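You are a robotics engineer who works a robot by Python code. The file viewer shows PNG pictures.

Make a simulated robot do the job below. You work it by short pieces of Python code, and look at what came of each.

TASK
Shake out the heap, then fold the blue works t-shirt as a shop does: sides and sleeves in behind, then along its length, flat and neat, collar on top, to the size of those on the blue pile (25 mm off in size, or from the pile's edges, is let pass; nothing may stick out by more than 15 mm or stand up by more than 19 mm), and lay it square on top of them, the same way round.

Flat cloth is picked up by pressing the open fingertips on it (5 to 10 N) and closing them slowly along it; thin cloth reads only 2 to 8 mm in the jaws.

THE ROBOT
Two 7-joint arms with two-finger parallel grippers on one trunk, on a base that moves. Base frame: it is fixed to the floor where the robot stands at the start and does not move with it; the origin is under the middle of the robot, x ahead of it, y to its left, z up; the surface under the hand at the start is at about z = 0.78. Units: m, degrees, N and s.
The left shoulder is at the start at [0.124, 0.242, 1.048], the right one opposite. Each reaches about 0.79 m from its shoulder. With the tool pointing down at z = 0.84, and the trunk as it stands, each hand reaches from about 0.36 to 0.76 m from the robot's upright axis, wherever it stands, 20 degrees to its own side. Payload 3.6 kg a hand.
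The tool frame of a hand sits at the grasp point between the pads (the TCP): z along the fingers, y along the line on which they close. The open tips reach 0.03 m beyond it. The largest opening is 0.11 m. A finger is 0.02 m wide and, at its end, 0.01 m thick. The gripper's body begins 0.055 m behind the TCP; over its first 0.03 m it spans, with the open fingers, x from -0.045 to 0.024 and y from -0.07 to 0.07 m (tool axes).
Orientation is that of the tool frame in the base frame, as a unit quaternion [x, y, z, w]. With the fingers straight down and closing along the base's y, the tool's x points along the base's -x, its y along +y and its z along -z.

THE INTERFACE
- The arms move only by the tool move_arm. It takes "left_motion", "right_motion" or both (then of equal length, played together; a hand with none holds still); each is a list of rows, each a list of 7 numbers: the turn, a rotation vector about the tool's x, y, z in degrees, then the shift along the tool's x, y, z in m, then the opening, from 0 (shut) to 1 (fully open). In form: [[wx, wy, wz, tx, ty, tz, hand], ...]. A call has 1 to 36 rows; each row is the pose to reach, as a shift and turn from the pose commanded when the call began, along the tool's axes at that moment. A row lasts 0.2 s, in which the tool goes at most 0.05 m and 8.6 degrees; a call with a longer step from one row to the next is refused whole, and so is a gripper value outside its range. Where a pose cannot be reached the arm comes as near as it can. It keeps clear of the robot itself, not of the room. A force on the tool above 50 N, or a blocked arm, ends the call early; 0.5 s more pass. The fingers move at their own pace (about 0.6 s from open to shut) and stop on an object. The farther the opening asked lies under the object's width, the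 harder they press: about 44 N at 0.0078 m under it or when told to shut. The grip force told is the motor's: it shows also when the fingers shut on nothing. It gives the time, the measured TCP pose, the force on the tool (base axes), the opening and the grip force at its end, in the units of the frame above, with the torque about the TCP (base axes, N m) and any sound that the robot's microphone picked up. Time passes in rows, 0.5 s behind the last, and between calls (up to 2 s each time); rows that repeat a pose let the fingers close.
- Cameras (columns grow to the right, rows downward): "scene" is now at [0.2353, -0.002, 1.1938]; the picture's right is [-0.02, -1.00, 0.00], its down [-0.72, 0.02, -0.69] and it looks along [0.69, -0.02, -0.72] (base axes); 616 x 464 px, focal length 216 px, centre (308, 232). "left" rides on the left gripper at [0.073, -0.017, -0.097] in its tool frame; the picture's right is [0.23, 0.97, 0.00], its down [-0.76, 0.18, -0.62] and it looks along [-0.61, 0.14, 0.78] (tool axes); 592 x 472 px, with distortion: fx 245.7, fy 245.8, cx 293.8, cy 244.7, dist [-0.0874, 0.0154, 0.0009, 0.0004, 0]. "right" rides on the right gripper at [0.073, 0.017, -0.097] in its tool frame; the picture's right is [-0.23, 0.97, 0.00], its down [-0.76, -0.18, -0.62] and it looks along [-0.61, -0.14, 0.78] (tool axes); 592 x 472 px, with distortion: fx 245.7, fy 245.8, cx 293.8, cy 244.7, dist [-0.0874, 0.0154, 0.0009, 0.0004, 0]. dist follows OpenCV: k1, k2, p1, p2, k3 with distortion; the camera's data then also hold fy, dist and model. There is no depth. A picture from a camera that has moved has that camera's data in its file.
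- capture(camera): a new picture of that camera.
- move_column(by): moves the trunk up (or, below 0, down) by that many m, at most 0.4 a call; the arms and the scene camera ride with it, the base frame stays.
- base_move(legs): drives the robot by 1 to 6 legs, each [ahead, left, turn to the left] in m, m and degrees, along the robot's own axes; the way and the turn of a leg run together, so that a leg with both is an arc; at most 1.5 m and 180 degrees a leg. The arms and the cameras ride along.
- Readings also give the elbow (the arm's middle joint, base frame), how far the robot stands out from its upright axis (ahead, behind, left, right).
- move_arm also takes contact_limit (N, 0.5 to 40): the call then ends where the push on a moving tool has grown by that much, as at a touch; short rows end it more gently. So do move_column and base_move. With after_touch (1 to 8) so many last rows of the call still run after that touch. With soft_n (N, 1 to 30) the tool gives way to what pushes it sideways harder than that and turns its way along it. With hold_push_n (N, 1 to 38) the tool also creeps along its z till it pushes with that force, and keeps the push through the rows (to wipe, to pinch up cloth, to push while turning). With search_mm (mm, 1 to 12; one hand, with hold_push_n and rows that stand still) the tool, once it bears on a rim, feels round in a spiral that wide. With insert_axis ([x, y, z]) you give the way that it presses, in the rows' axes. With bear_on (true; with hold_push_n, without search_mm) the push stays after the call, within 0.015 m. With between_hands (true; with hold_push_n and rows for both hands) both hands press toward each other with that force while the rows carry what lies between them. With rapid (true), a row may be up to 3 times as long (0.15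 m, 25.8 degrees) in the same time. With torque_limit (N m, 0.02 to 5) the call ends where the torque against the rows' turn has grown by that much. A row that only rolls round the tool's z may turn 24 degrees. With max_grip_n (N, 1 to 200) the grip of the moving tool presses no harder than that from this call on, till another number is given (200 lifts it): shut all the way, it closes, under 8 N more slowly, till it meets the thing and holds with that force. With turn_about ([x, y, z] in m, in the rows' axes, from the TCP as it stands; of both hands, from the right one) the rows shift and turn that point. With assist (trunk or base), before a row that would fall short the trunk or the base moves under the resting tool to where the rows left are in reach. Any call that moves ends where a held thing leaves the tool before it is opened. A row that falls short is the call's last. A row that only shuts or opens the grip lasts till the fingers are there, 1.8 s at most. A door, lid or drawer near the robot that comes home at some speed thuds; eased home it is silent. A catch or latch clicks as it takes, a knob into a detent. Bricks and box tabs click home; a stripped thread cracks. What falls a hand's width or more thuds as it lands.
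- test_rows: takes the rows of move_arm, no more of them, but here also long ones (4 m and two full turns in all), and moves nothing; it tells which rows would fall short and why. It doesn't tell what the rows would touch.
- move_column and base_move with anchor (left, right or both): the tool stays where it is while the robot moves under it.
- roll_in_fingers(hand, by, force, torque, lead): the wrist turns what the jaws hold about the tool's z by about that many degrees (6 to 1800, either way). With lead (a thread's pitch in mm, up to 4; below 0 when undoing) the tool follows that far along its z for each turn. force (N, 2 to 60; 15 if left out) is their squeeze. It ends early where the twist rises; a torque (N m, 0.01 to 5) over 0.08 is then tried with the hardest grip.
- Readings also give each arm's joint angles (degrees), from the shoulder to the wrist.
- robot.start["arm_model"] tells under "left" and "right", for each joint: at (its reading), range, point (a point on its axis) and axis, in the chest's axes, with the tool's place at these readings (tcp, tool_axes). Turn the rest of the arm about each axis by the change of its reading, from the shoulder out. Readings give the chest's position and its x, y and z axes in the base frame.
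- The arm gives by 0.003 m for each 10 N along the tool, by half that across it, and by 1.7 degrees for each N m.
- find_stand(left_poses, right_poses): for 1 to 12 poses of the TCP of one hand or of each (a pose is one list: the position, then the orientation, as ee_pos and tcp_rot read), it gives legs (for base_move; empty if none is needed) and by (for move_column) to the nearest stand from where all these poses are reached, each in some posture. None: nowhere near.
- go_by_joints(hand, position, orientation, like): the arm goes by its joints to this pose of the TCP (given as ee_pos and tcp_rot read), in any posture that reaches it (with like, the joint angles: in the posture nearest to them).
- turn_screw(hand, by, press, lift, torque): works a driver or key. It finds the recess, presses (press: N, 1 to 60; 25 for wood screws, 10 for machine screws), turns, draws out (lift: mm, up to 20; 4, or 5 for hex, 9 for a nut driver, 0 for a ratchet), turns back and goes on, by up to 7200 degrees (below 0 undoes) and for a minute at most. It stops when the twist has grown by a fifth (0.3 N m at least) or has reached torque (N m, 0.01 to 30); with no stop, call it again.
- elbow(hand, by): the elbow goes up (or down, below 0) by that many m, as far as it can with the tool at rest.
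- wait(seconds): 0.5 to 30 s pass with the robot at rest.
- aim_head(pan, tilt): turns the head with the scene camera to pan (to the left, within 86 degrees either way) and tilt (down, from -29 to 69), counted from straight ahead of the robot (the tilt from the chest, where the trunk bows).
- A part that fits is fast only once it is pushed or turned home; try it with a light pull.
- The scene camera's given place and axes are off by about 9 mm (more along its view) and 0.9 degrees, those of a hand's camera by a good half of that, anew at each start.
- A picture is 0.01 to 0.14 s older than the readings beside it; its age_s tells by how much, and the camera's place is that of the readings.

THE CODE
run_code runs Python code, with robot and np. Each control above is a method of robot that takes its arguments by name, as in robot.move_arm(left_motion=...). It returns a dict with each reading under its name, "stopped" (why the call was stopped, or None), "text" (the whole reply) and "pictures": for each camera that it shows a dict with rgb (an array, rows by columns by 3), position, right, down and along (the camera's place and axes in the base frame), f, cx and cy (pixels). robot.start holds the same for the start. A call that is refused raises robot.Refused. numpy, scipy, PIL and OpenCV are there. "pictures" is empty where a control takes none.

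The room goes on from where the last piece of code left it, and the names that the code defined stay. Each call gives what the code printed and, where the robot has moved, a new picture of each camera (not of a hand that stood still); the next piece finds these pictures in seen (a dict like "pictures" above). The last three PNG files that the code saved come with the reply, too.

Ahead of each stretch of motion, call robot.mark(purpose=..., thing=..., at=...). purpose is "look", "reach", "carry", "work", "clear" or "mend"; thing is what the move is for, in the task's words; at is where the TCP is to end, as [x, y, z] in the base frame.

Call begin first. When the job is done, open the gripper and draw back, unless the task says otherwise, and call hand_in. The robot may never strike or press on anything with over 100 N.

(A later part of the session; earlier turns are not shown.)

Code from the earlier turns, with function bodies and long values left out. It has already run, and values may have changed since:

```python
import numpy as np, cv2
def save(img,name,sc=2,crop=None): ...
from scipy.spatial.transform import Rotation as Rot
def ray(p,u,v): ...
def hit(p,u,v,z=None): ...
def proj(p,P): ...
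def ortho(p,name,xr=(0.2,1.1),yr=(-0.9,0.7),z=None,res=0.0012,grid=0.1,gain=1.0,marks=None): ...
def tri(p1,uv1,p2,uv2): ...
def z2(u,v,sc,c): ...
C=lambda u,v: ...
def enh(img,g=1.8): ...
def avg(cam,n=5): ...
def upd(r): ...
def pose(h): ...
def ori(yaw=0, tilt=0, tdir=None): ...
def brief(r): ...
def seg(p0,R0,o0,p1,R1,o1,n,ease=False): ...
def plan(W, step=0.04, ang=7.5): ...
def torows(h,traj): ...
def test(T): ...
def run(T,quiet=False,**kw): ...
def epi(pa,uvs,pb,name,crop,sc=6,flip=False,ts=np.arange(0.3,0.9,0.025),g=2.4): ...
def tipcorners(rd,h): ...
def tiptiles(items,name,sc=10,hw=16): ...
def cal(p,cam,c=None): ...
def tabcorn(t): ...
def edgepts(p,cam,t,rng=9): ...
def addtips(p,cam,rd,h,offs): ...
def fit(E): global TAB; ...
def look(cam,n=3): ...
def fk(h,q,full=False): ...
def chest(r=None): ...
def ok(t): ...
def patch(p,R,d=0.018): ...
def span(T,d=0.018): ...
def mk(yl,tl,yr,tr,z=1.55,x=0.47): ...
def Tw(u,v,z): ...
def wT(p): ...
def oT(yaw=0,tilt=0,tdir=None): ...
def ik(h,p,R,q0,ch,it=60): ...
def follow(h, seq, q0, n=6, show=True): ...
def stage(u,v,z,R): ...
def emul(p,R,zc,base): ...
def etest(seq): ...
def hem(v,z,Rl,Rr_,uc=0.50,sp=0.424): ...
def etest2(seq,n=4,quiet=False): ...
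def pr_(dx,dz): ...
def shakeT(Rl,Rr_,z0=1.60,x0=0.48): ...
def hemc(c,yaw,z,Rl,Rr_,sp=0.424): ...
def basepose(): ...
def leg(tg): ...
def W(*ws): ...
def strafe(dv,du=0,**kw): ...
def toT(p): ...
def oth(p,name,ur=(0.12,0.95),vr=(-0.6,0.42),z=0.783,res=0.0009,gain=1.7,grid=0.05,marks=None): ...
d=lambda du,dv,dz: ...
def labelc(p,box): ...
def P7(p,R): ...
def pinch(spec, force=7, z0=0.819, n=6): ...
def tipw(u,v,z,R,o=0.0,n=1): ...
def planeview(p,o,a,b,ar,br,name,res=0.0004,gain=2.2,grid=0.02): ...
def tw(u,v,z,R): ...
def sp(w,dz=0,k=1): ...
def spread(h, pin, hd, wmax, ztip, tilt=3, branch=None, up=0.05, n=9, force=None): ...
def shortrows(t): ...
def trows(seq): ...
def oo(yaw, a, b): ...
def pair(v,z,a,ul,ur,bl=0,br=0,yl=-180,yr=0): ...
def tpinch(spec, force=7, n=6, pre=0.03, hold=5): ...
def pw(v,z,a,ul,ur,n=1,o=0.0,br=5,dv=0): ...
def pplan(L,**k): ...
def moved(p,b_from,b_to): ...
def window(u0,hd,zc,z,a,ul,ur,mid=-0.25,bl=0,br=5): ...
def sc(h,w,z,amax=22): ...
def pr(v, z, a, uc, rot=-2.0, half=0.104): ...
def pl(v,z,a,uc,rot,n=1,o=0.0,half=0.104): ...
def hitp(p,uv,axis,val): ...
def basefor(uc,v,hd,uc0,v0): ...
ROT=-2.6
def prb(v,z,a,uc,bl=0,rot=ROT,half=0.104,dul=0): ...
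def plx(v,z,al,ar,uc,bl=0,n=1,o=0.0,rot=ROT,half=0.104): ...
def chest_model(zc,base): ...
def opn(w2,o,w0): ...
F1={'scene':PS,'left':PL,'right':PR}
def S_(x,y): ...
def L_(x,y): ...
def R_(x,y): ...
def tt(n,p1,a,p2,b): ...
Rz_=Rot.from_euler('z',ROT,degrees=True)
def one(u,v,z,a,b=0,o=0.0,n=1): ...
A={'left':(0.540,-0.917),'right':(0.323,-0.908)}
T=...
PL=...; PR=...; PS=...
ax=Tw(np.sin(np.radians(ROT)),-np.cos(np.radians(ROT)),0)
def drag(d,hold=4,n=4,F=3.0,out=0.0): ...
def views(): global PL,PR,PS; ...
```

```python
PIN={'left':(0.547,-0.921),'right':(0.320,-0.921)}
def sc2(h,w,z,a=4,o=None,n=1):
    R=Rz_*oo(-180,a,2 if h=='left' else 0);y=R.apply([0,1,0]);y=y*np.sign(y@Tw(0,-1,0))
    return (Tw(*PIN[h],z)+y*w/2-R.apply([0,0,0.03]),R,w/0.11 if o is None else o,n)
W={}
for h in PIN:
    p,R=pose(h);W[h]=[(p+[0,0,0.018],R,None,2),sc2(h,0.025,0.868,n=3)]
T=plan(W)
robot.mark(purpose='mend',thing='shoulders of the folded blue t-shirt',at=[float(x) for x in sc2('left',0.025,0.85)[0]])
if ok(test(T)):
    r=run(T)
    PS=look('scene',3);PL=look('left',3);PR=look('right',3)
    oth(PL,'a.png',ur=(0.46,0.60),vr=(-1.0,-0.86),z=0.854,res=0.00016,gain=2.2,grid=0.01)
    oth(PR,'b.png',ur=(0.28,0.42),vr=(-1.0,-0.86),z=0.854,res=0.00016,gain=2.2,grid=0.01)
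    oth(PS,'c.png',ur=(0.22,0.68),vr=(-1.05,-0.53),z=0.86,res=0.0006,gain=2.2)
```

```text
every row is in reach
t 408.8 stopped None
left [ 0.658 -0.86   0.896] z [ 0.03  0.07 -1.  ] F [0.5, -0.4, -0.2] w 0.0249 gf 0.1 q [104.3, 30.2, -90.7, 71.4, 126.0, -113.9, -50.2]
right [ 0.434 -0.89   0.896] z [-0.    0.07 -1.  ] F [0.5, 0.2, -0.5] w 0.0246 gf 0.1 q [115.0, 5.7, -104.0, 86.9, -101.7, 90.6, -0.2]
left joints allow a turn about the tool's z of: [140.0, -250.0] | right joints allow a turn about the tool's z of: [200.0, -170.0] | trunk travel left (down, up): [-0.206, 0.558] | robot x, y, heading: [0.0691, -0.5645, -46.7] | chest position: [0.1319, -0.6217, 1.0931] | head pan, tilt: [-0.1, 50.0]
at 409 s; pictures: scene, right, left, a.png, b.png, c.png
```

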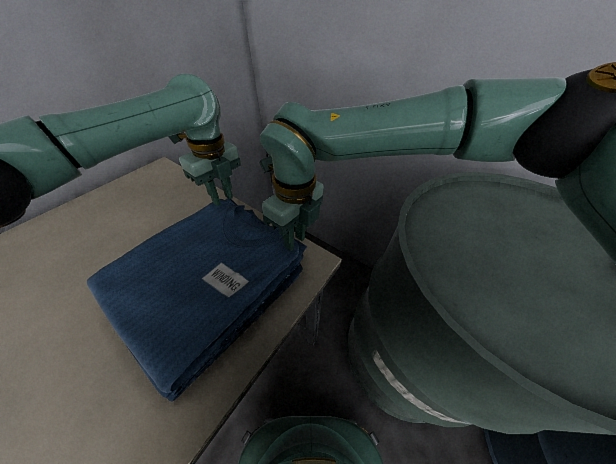

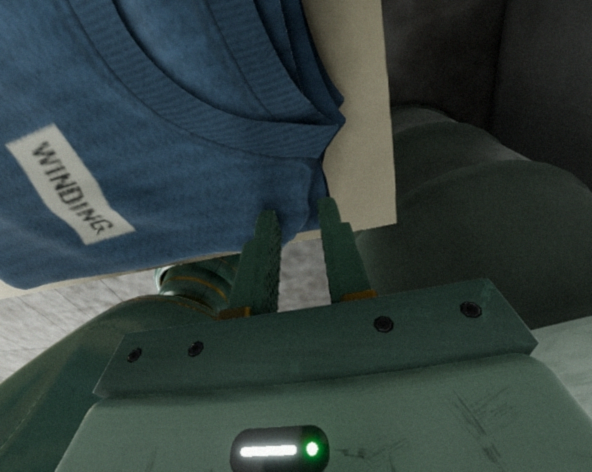

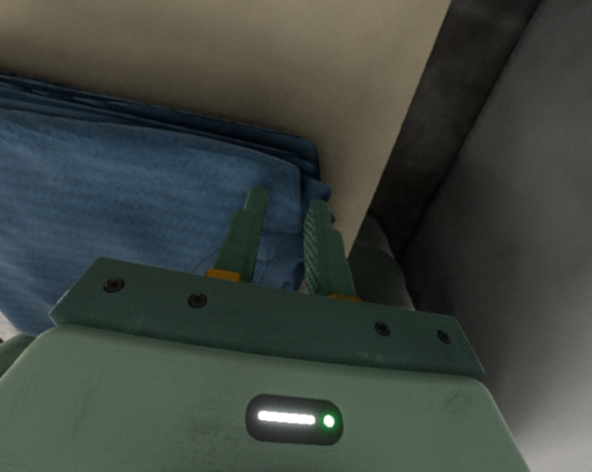

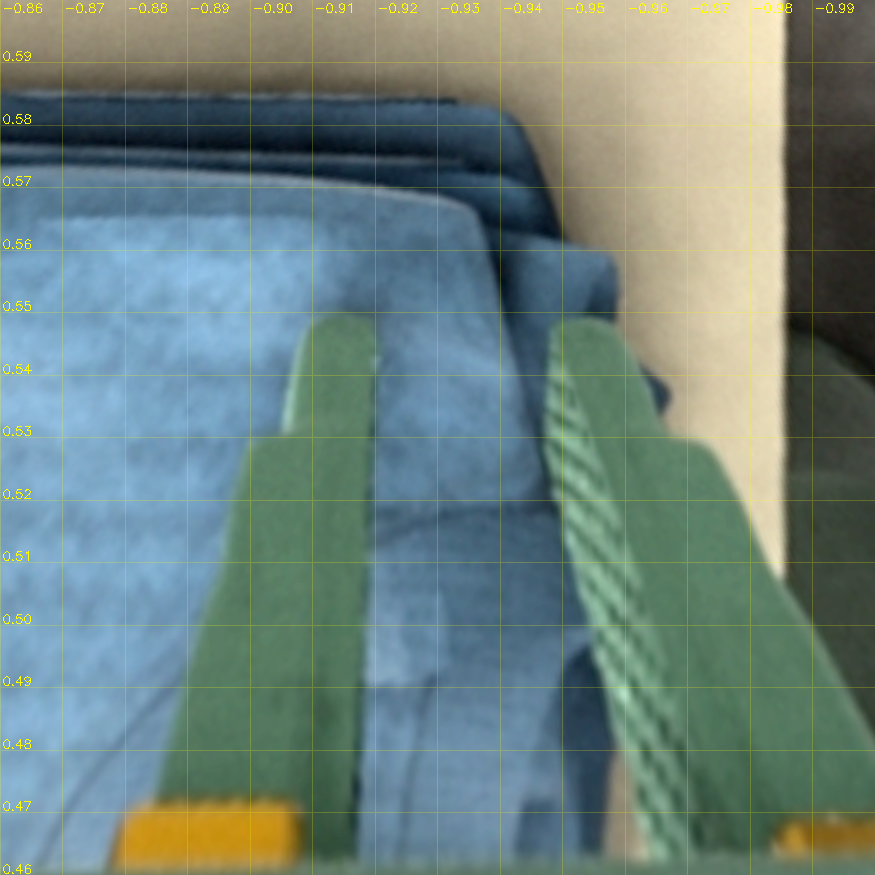

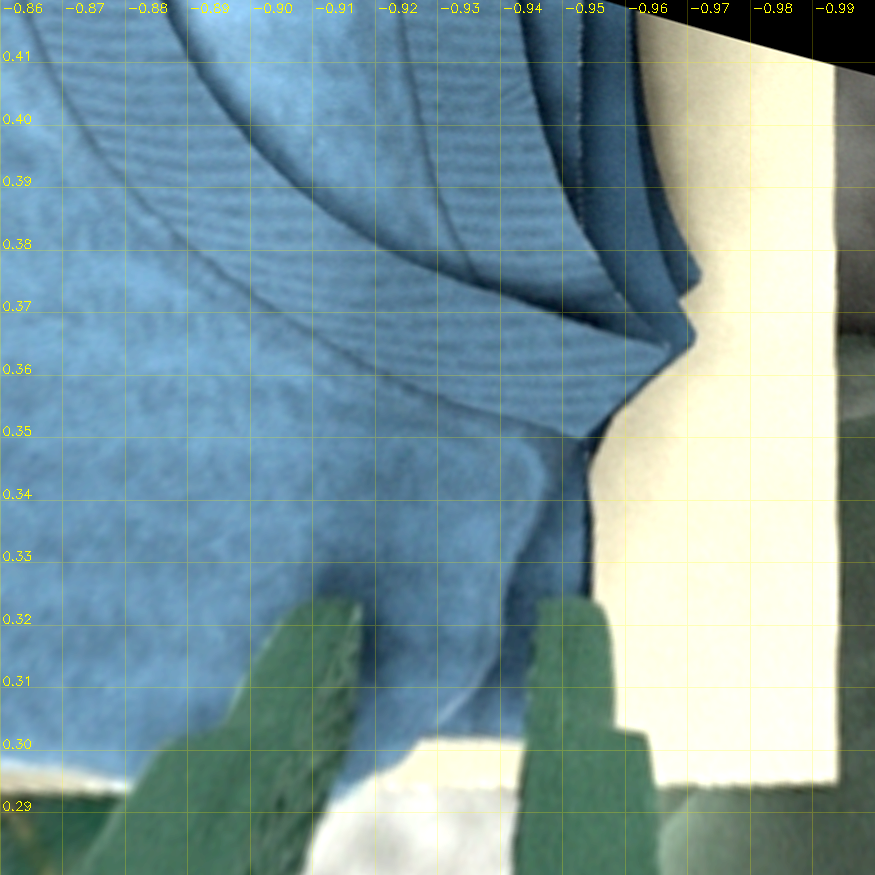

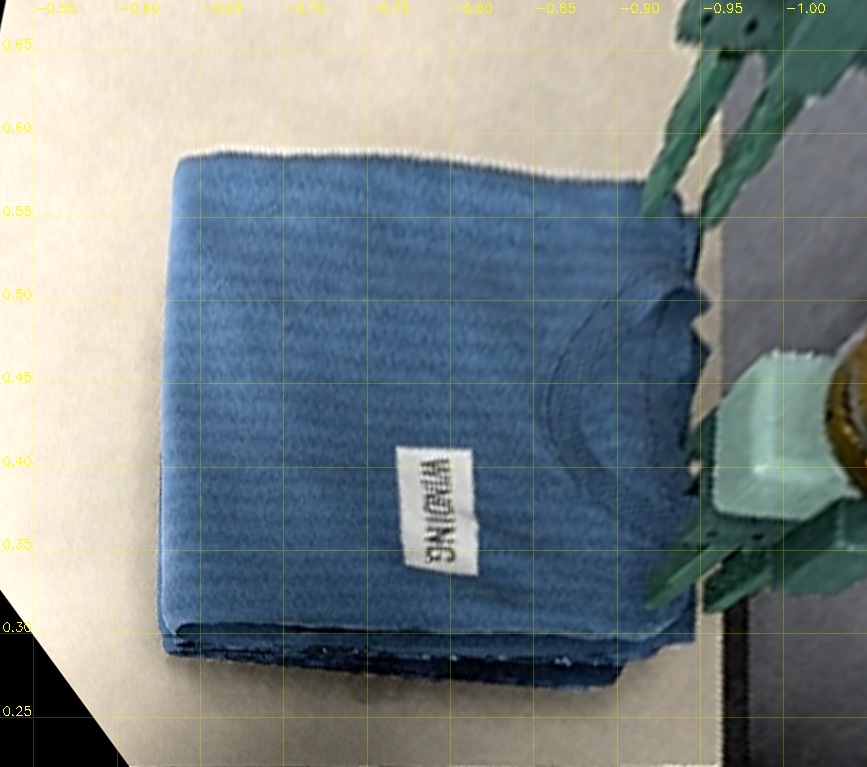

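```python
T=plan({h:[sc2(h,0.025,0.853,n=2)] for h in PIN})
r=run(T)
Tc=plan({h:[sc2(h,0.025,0.853,n=4),sc2(h,0.006,0.853,n=5),sc2(h,0.006,0.853,o=0.0,n=1),sc2(h,0.006,0.853,o=0.0,n=2)] for h in PIN})
if not r['stopped']:
    r=run(Tc,hold_push_n=4)
    for h in PIN:
        p,R=pose(h); print(h,np.round(wT(p+R.apply([0,0,0.03])),4))
    PL=look('left',3);PR=look('right',3)
    save(enh(PL['rgb'],2),'a.png',5,crop=(200,110,380,290));save(enh(PR['rgb'],2),'b.png',5,crop=(200,100,400,290))
```

```text
t 409.8 stopped None
left [ 0.658 -0.86   0.883] z [ 0.03  0.07 -1.  ] F [0.5, -0.5, 0.0] w 0.0249 gf 0.1 q [102.8, 29.8, -90.8, 70.8, 124.5, -112.9, -50.9]
right [ 0.433 -0.888  0.882] z [-0.01  0.07 -1.  ] F [0.7, 0.3, 0.0] w 0.0246 gf 0.0 q [113.4, 5.5, -104.6, 86.9, -102.3, 89.5, 0.5]
left joints allow a turn about the tool's z of: [140.0, -250.0] | right joints allow a turn about the tool's z of: [200.0, -170.0] | trunk travel left (down, up): [-0.206, 0.558] | robot x, y, heading: [0.0691, -0.5645, -46.7] | chest position: [0.1317, -0.6217, 1.0931] | head pan, tilt: [-0.1, 50.0]
t 412.3 stopped None
left [ 0.656 -0.851  0.879] z [ 0.03  0.07 -1.  ] F [-0.1, -1.9, 3.6] w 0.0014 gf 44.0 q [102.3, 31.9, -90.7, 73.8, 123.9, -112.1, -49.9]
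right [ 0.432 -0.88   0.879] z [-0.    0.07 -1.  ] F [1.0, -1.6, 3.6] w 0.002 gf 44.5 q [113.1, 4.7, -104.7, 87.7, -103.0, 89.0, 2.6]
left joints allow a turn about the tool's z of: [140.0, -250.0] | right joints allow a turn about the tool's z of: [190.0, -170.0] | trunk travel left (down, up): [-0.206, 0.558] | robot x, y, heading: [0.0691, -0.5645, -46.7] | chest position: [0.1313, -0.6217, 1.0932] | head pan, tilt: [-0.1, 50.0]
left [ 0.5462 -0.9243  0.849 ]
right [ 0.3196 -0.9246  0.849 ]
at 412 s; pictures: scene, right, left, a.png, b.png
```

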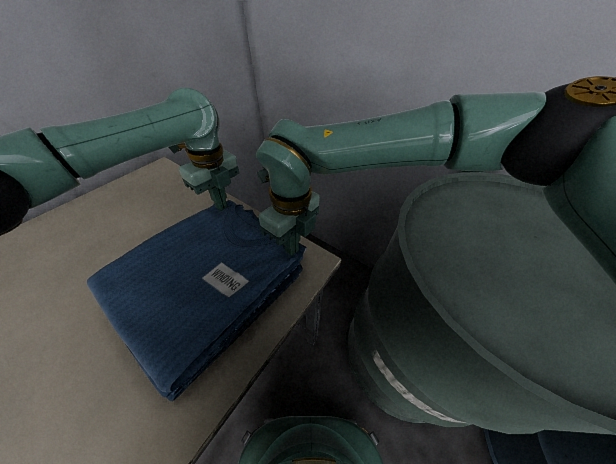

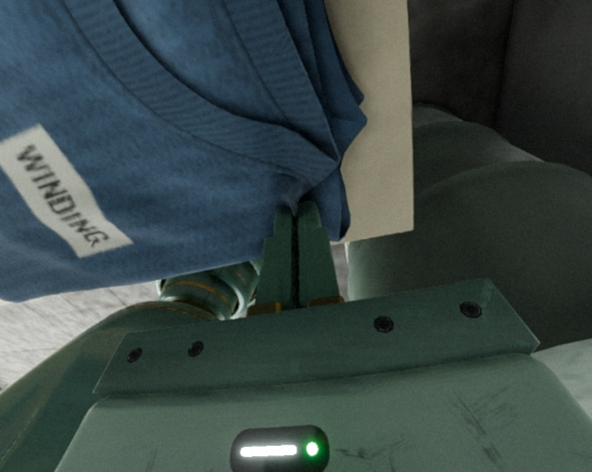

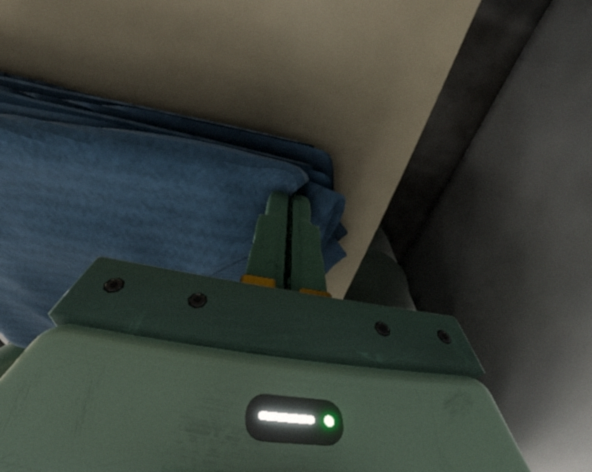

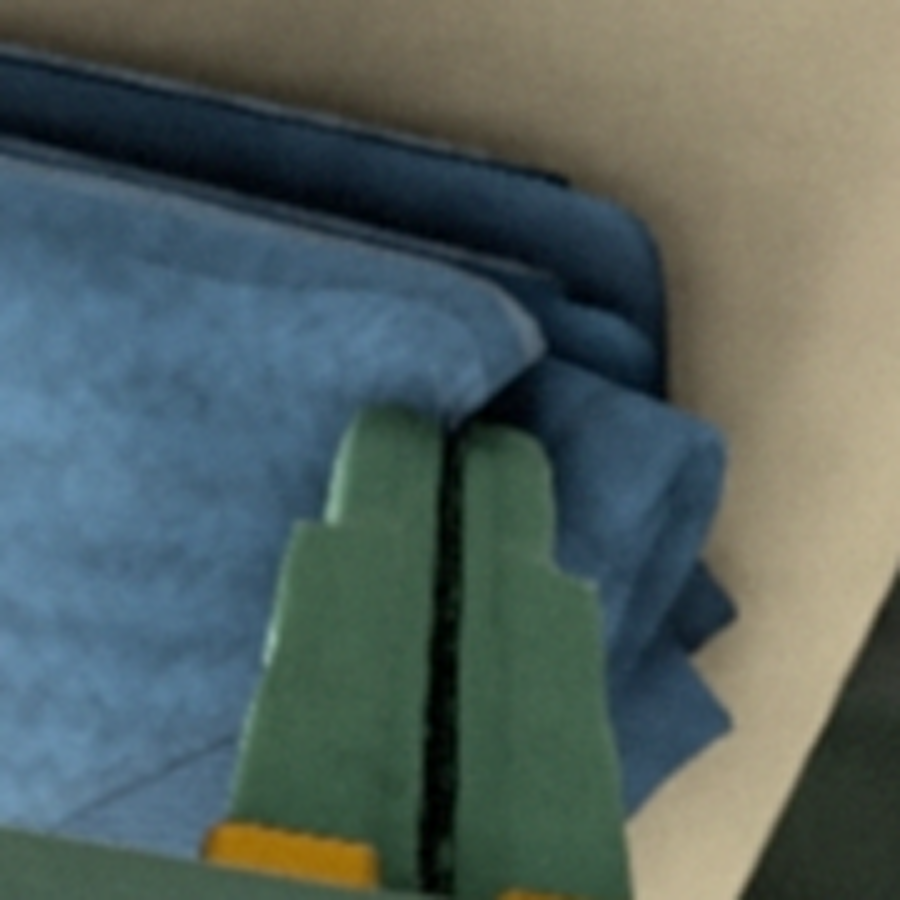

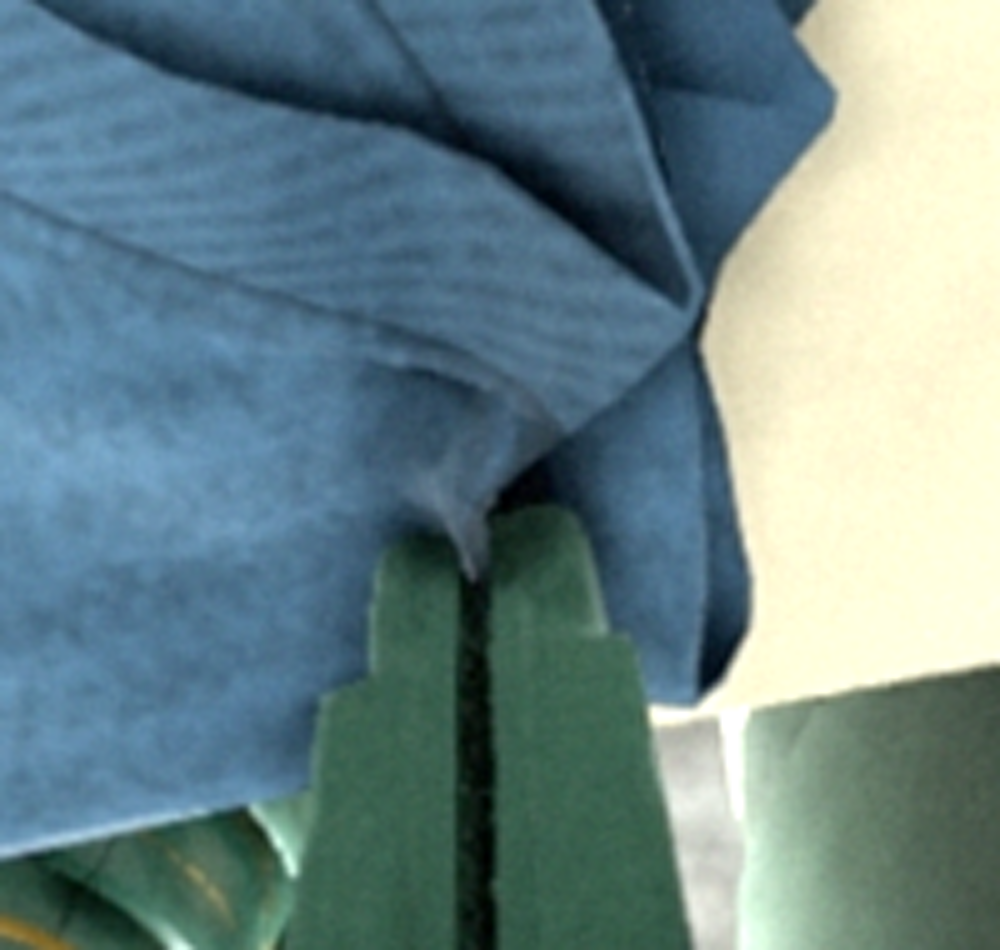

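```python
U={'left':0.547,'right':0.319}
def both(vl,vr,z,al,ar,bl=2,o=0.0,n=1,du=0.0): return one(U['left']+du,vl,z,al,bl,o,n),one(U['right']-du,vr,z,ar,0,o,n)
T=pplan([both(-0.927,-0.927,0.870,10,10,n=3),both(-0.952,-0.950,0.872,24,26,5,n=6)],step=0.03)
robot.mark(purpose='mend',thing='shoulders of the folded blue t-shirt',at=[float(x) for x in T['left'][-1][0]])
if ok(test(T)):
    r=run(T)
    PS=look('scene',3);PL=look('left',3);PR=look('right',3)
    oth(PS,'a.png',ur=(0.22,0.68),vr=(-1.05,-0.53),z=0.86,res=0.0006,gain=2.2)
    save(enh(PL['rgb'],1.8),'b.png',3,crop=(130,60,430,310));save(enh(PR['rgb'],1.8),'c.png',3,crop=(130,60,430,310))
```

```text
every row is in reach
t 414.6 stopped None
left [ 0.66  -0.888  0.897] z [ 0.06  0.42 -0.91] F [0.2, -0.2, -0.7] w 0.0013 gf 44.2 q [104.5, 3.6, -99.2, 28.4, 139.6, -138.4, -54.2]
right [ 0.436 -0.915  0.897] z [-0.04  0.44 -0.9 ] F [0.6, 0.4, -0.8] w 0.002 gf 44.4 q [106.7, 11.2, -98.0, 74.4, -87.9, 94.6, -20.8]
left joints allow a turn about the tool's z of: [130.0, -230.0] | right joints allow a turn about the tool's z of: [190.0, -150.0] | trunk travel left (down, up): [-0.206, 0.558] | robot x, y, heading: [0.0691, -0.5645, -46.7] | chest position: [0.1318, -0.6215, 1.0931] | head pan, tilt: [-0.1, 50.0]
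at 415 s; pictures: scene, right, left, a.png, b.png, c.png
```

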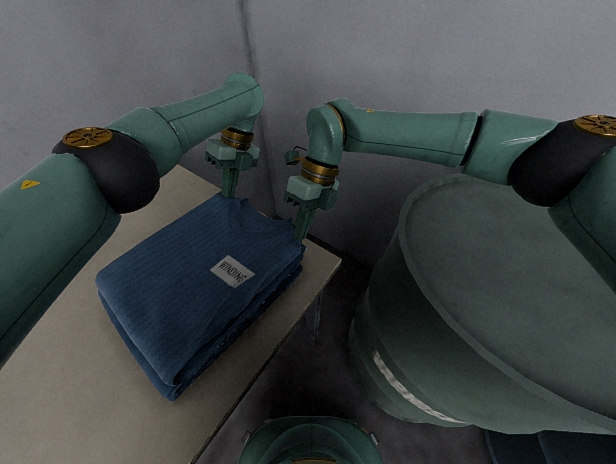

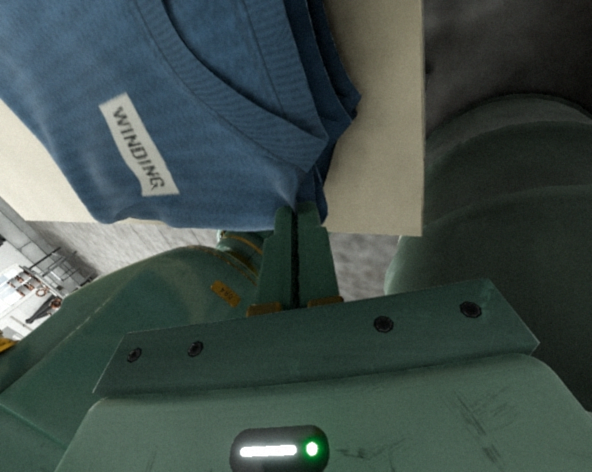

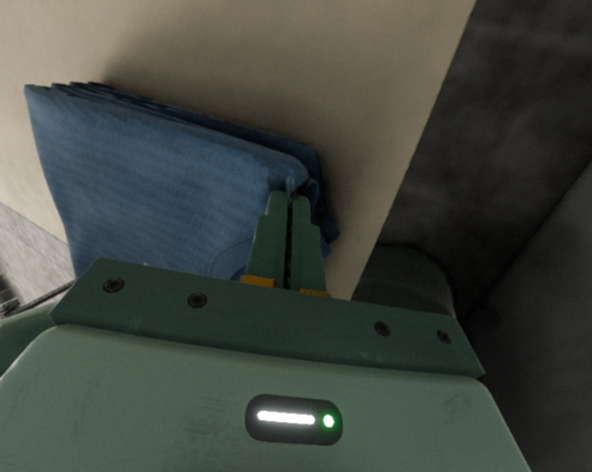

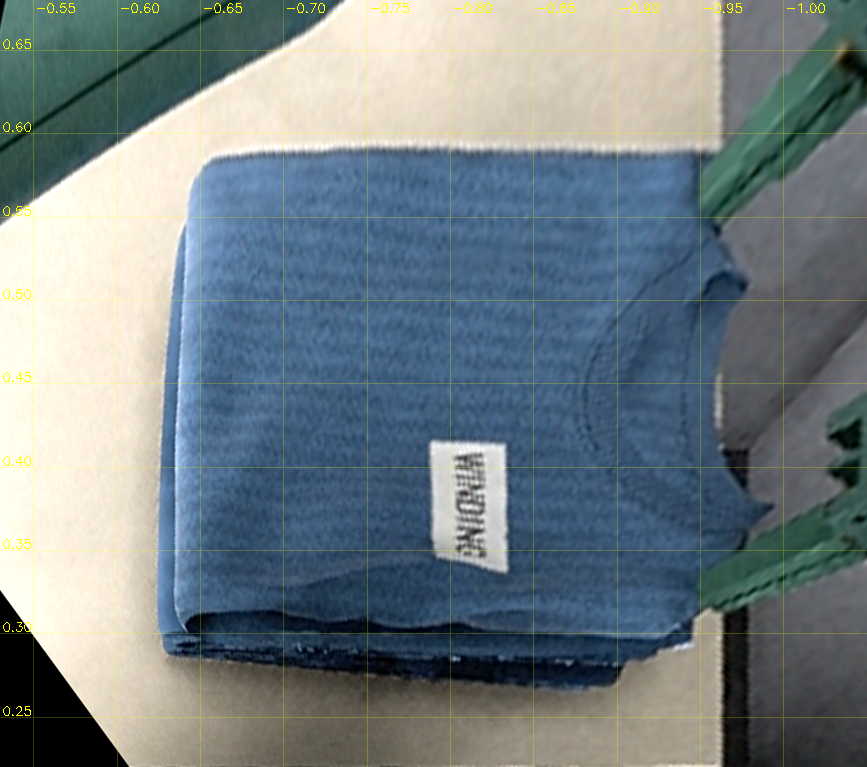

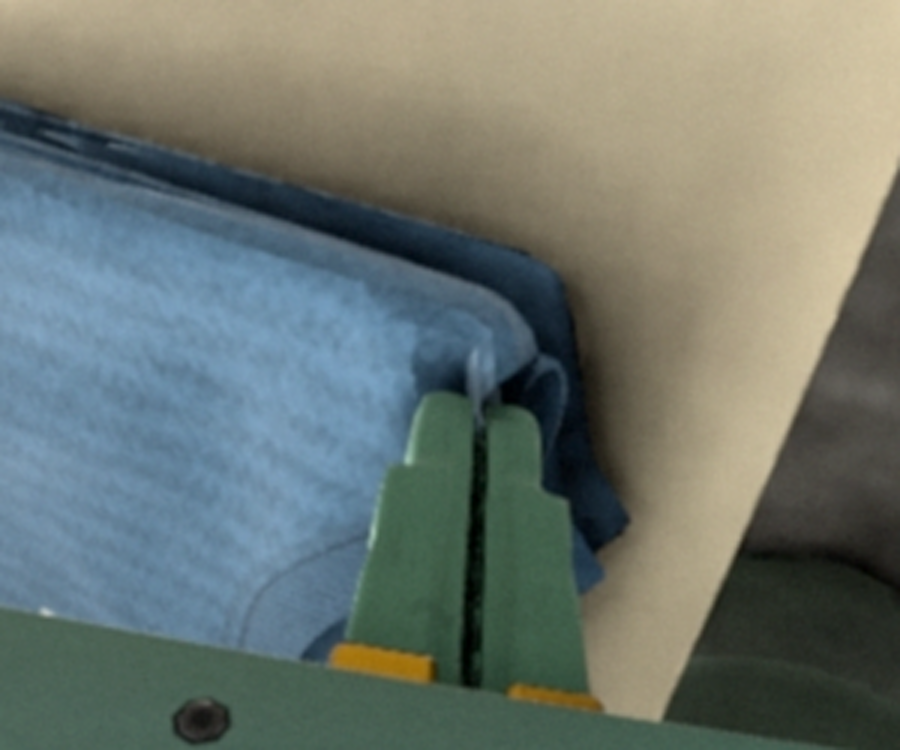

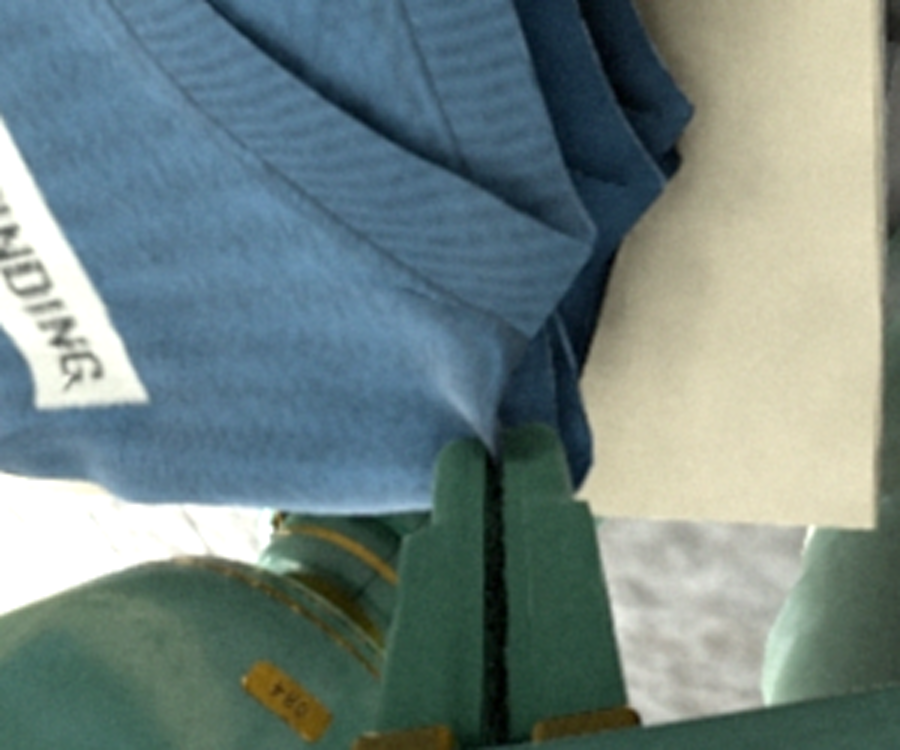

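```python
T1=pplan([both(-0.948,-0.945,0.859,26,30,7,n=4)],step=0.03)
L=[both(-0.948,-0.945,0.859,26,30,7,o=0.13,n=1),both(-0.948,-0.945,0.859,26,30,7,o=0.13,n=2),both(-0.975,-0.972,0.866,20,28,14,o=0.13,n=4),both(-0.985,-0.98,0.95,8,18,10,o=0.2,n=4)]
Tall=pplan([both(-0.948,-0.945,0.859,26,30,7,n=4)]+L,step=0.03)
if ok(test(Tall)):
    r=run(T1)
    robot.mark(purpose='clear',thing='folded blue t-shirt',at=[float(x) for x in L[-1][0][0]])
    r=run(pplan(L,step=0.03))
    PS=look('scene',6);PL=look('left',4);PR=look('right',4);F2={'scene':PS,'left':PL,'right':PR}
    oth(PS,'a.png',ur=(0.22,0.68),vr=(-1.05,-0.53),z=0.86,res=0.0006,gain=2.2)
    save(enh(PL['rgb'],1.8),'b.png',2.6,crop=(0,60,380,330));save(enh(PR['rgb'],1.8),'c.png',2.6,crop=(0,0,380,260))
```

```text
every row is in reach
t 415.7 stopped None
left [ 0.659 -0.886  0.886] z [ 0.09  0.44 -0.89] F [0.1, -0.6, -0.5] w 0.0013 gf 43.7 q [103.5, 3.6, -100.1, 30.2, 137.5, -137.5, -53.5]
right [ 0.436 -0.913  0.885] z [-0.04  0.5  -0.87] F [0.0, -0.2, -0.3] w 0.002 gf 44.1 q [104.1, 11.3, -97.4, 72.9, -86.4, 94.3, -22.9]
left joints allow a turn about the tool's z of: [130.0, -240.0] | right joints allow a turn about the tool's z of: [190.0, -140.0] | trunk travel left (down, up): [-0.206, 0.558] | robot x, y, heading: [0.0691, -0.5645, -46.7] | chest position: [0.1317, -0.6221, 1.0931] | head pan, tilt: [-0.1, 50.0]
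t 418.9 stopped None
left [ 0.661 -0.914  0.979] z [ 0.16  0.15 -0.98] F [0.4, -0.5, -0.3] w 0.0203 gf 0.1 q [113.3, 13.4, -93.4, 49.1, 132.8, -128.1, -49.7]
right [ 0.44  -0.942  0.979] z [-0.03  0.31 -0.95] F [0.4, 0.1, -0.3] w 0.023 gf 0.1 q [118.2, 10.4, -98.9, 71.9, -89.3, 103.5, -24.2]
left joints allow a turn about the tool's z of: [140.0, -240.0] | right joints allow a turn about the tool's z of: [190.0, -140.0] | trunk travel left (down, up): [-0.206, 0.558] | robot x, y, heading: [0.0691, -0.5645, -46.7] | chest position: [0.1316, -0.6216, 1.0931] | head pan, tilt: [-0.1, 50.0]
at 419 s; pictures: scene, right, left, a.png, b.png, c.png
```

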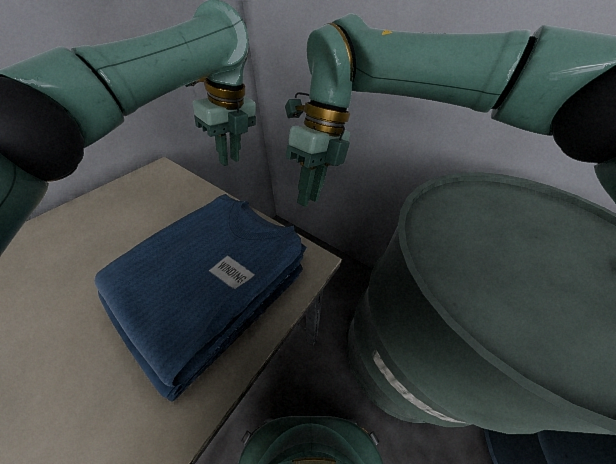

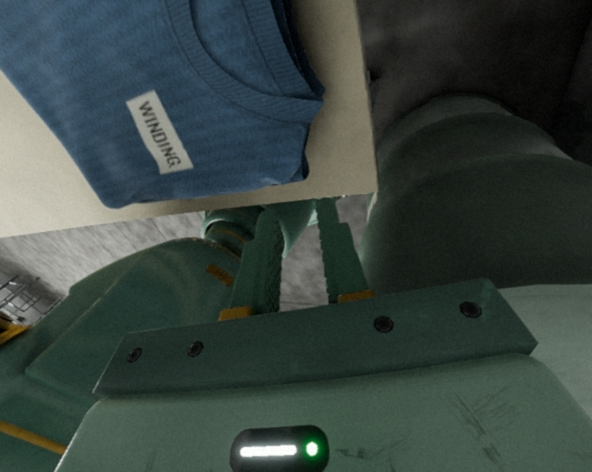

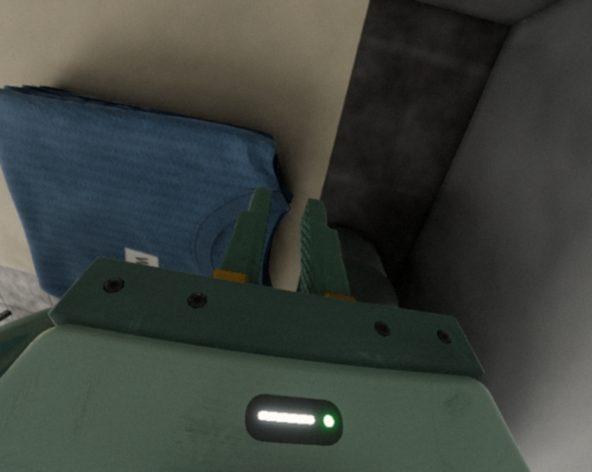

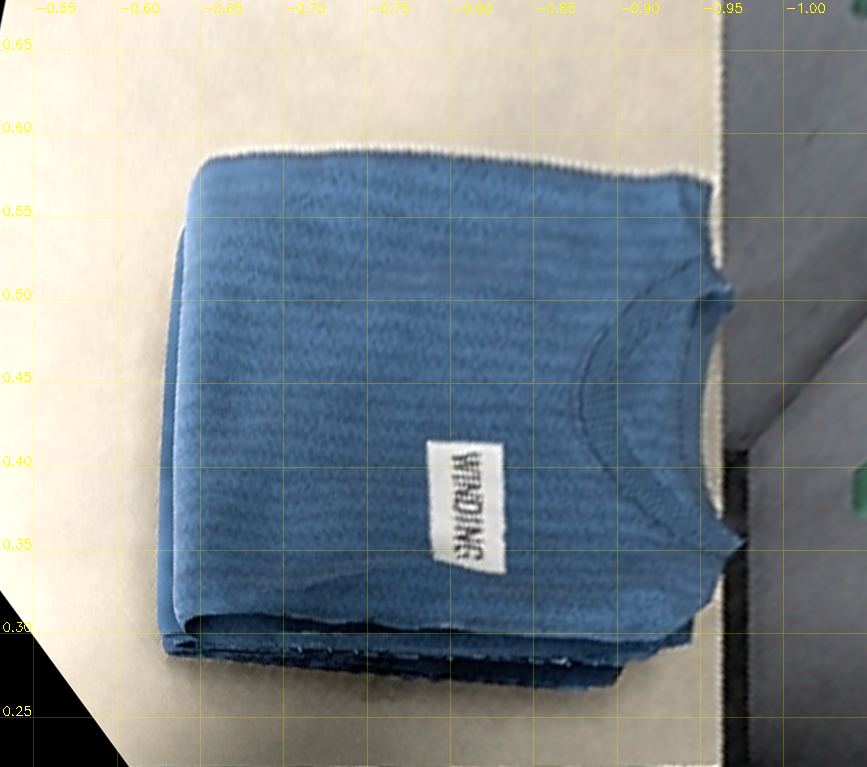

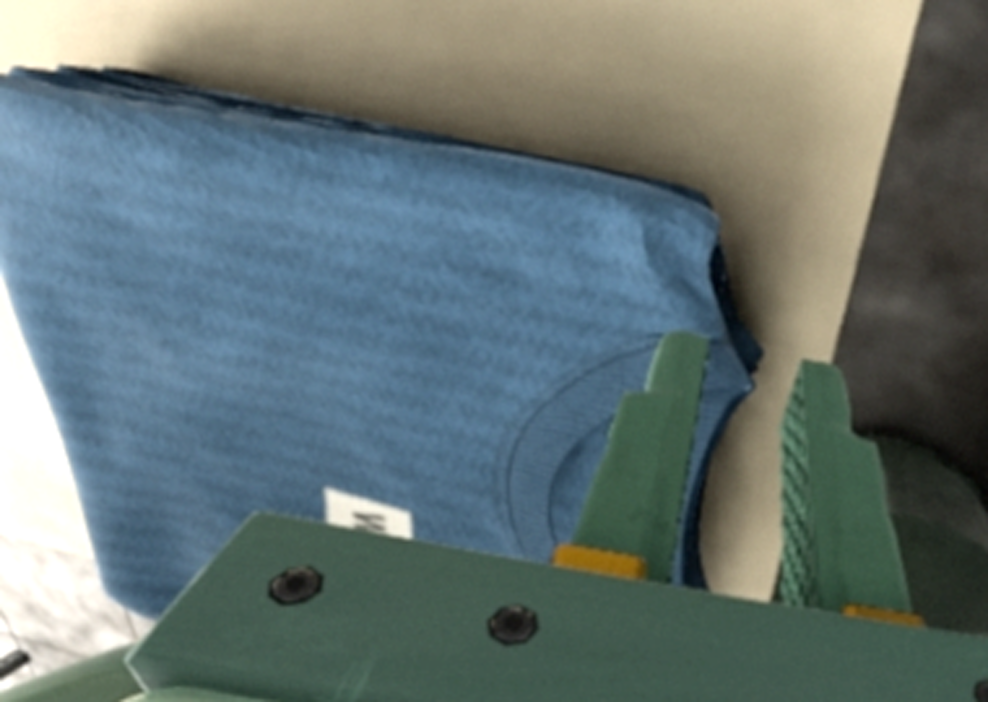

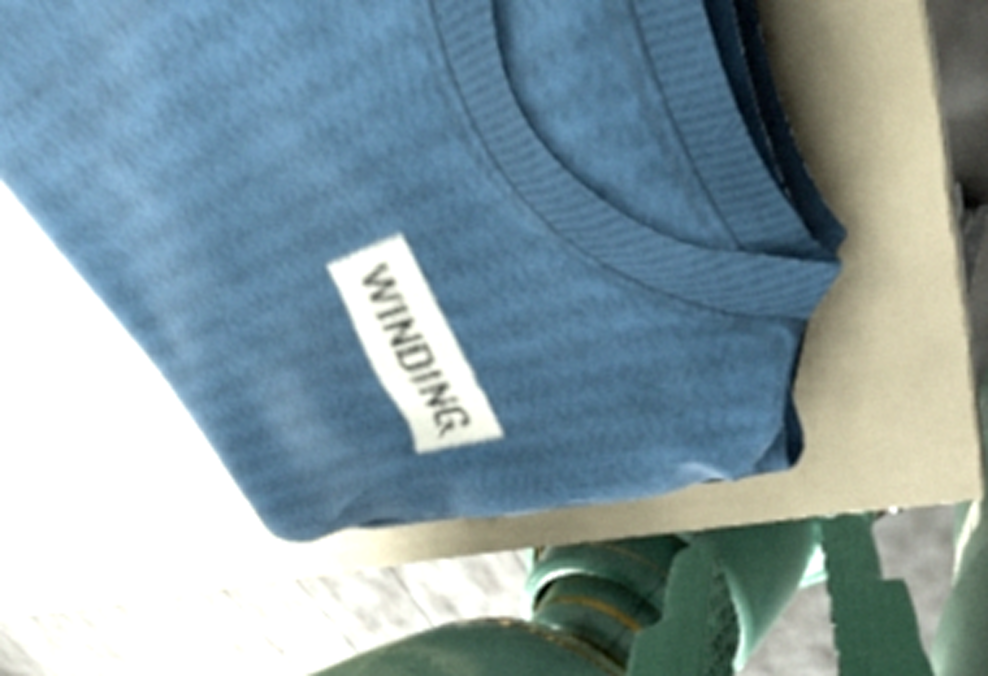

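```python
for p in (PS,PL,PR): print(np.round(toT(p)['position'],3))
save(enh(PS['rgb'],2.4),'a.png',4.4,crop=(85,185,315,410))
oth(PL,'b.png',ur=(0.26,0.62),vr=(-1.02,-0.56),z=0.865,res=0.0005,gain=1.9,grid=0.02)
oth(PR,'c.png',ur=(0.26,0.62),vr=(-1.02,-0.56),z=0.865,res=0.0005,gain=1.9,grid=0.02)
```

```text
[ 0.133 -0.728  1.232]
[ 0.596 -0.994  1.091]
[ 0.396 -1.039  1.065]
at 419 s; pictures: a.png, b.png, c.png
```

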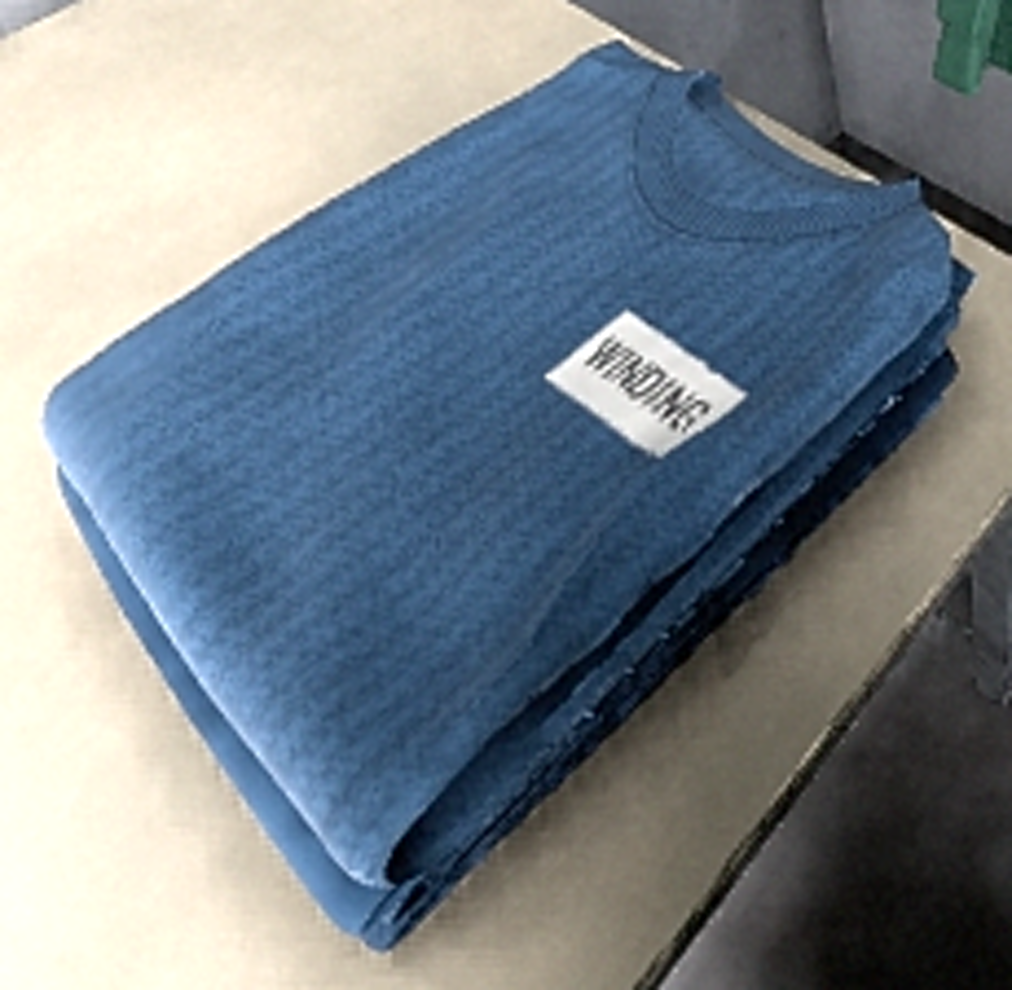

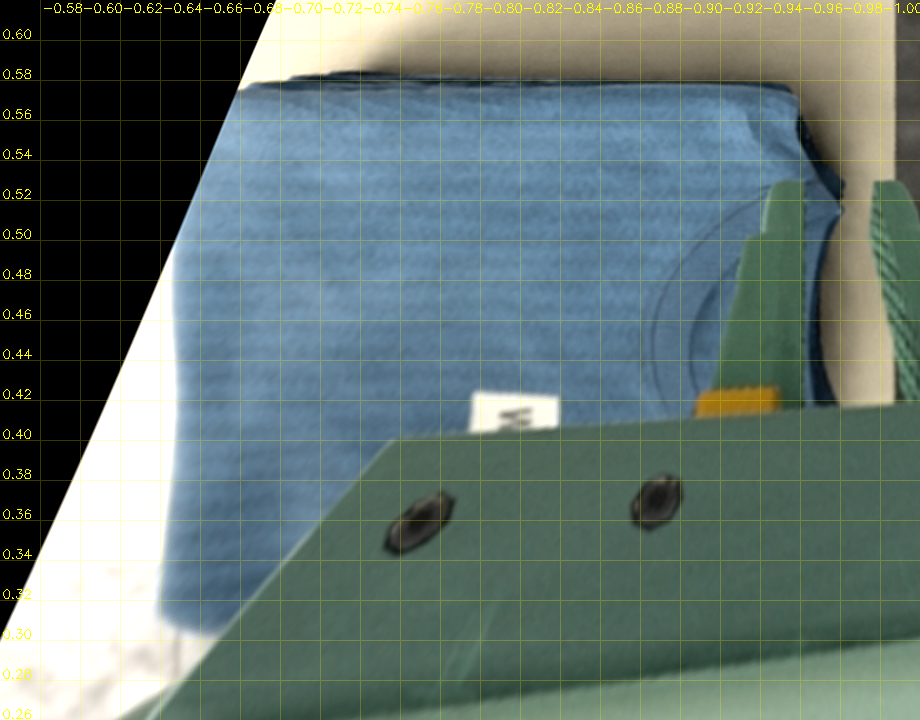

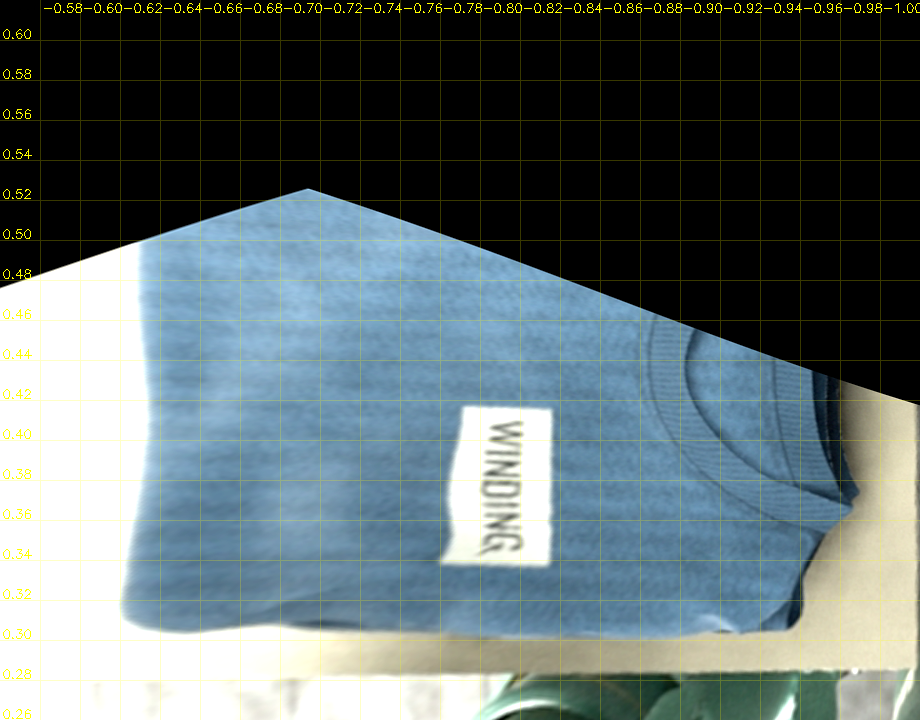

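```python
import cv2
from PIL import Image
def side(p,name,ufun,vr=(-1.0,-0.58),zr=(0.77,0.91),res=0.0004,gain=2.6):
    vs=np.arange(vr[1],vr[0],-res);zs=np.arange(zr[1],zr[0],-res);V,Z=np.meshgrid(vs,zs);Uu=ufun(V)
    P=np.stack([Uu,V,Z],-1).reshape(-1,3);uv=proj(toT(p),P).reshape(*V.shape,2).astype(np.float32)
    im=cv2.remap(np.ascontiguousarray(enh(p['rgb'],gain)).astype(np.uint8),uv[...,0],uv[...,1],cv2.INTER_CUBIC)
    for z in np.arange(0.78,zr[1],0.02):
        y=int((zr[1]-z)/res);cv2.line(im,(0,y),(im.shape[1],y),(255,255,0),1);cv2.putText(im,'%.2f'%z,(2,y-2),0,0.4,(255,0,0),1)
    for v in np.arange(-0.6,vr[0],-0.05):
        x=int((vr[1]-v)/res);cv2.line(im,(x,0),(x,12),(255,0,0),1);cv2.putText(im,'%.2f'%v,(x+2,12),0,0.4,(255,0,0),1)
    if name: Image.fromarray(im).save(name)
    return im
a=side(F2['scene'],None,lambda v:0.307+(v+0.64)*0.02)
b=side(F2['scene'],None,lambda v:0.572+(v+0.64)*0.012)
c=side(F1['scene'],None,lambda v:0.307+(v+0.64)*0.02)
Image.fromarray(np.vstack([a,b,c])).save('a.png')
def S2(x,y): return z2(x,y,4.4,(85,185))
def R2(x,y): return z2(x,y,2.6,(0,0))
def L2(x,y): return z2(x,y,2.6,(0,60))
tt('label a',PS,S2(626,309),PR,R2(402,232));tt('label b',PS,S2(747,393),PR,R2(504,436));tt('label c',PS,S2(661,459),PR,R2(417,453));tt('label d',PS,S2(545,376),PR,R2(327,264))
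tt('label a L',PS,S2(626,309),PL,L2(409,512));tt('label d L',PS,S2(545,376),PL,L2(326,488))
tt('near collar tip',PS,S2(916,178),PR,R2(838,264));tt('far collar tip',PS,S2(718,74),PL,L2(752,383))
tt('far shoulder',PS,S2(620,40),PL,L2(720,232));tt('near hem',PS,S2(975,272),PR,R2(795,466))
```

```text
label a [ 0.4156 -0.8313  0.8593] err 0.0015
label b [ 0.3359 -0.8323  0.8626] err 0.0010
label c [ 0.3389 -0.7879  0.8703] err 0.0023
label d [ 0.417  -0.7862  0.8592] err 0.0019
label a L [ 0.4159 -0.8326  0.8571] err 0.0014
label d L [ 0.4173 -0.788   0.8559] err 0.0027
near collar tip [ 0.3634 -0.9819  0.8496] err 0.0023
far collar tip [ 0.5105 -0.9792  0.848 ] err 0.0010
far shoulder [ 0.5668 -0.9581  0.8604] err 0.0027
near hem [ 0.2993 -0.9499  0.8512] err 0.0008
at 419 s; pictures: a.png
```

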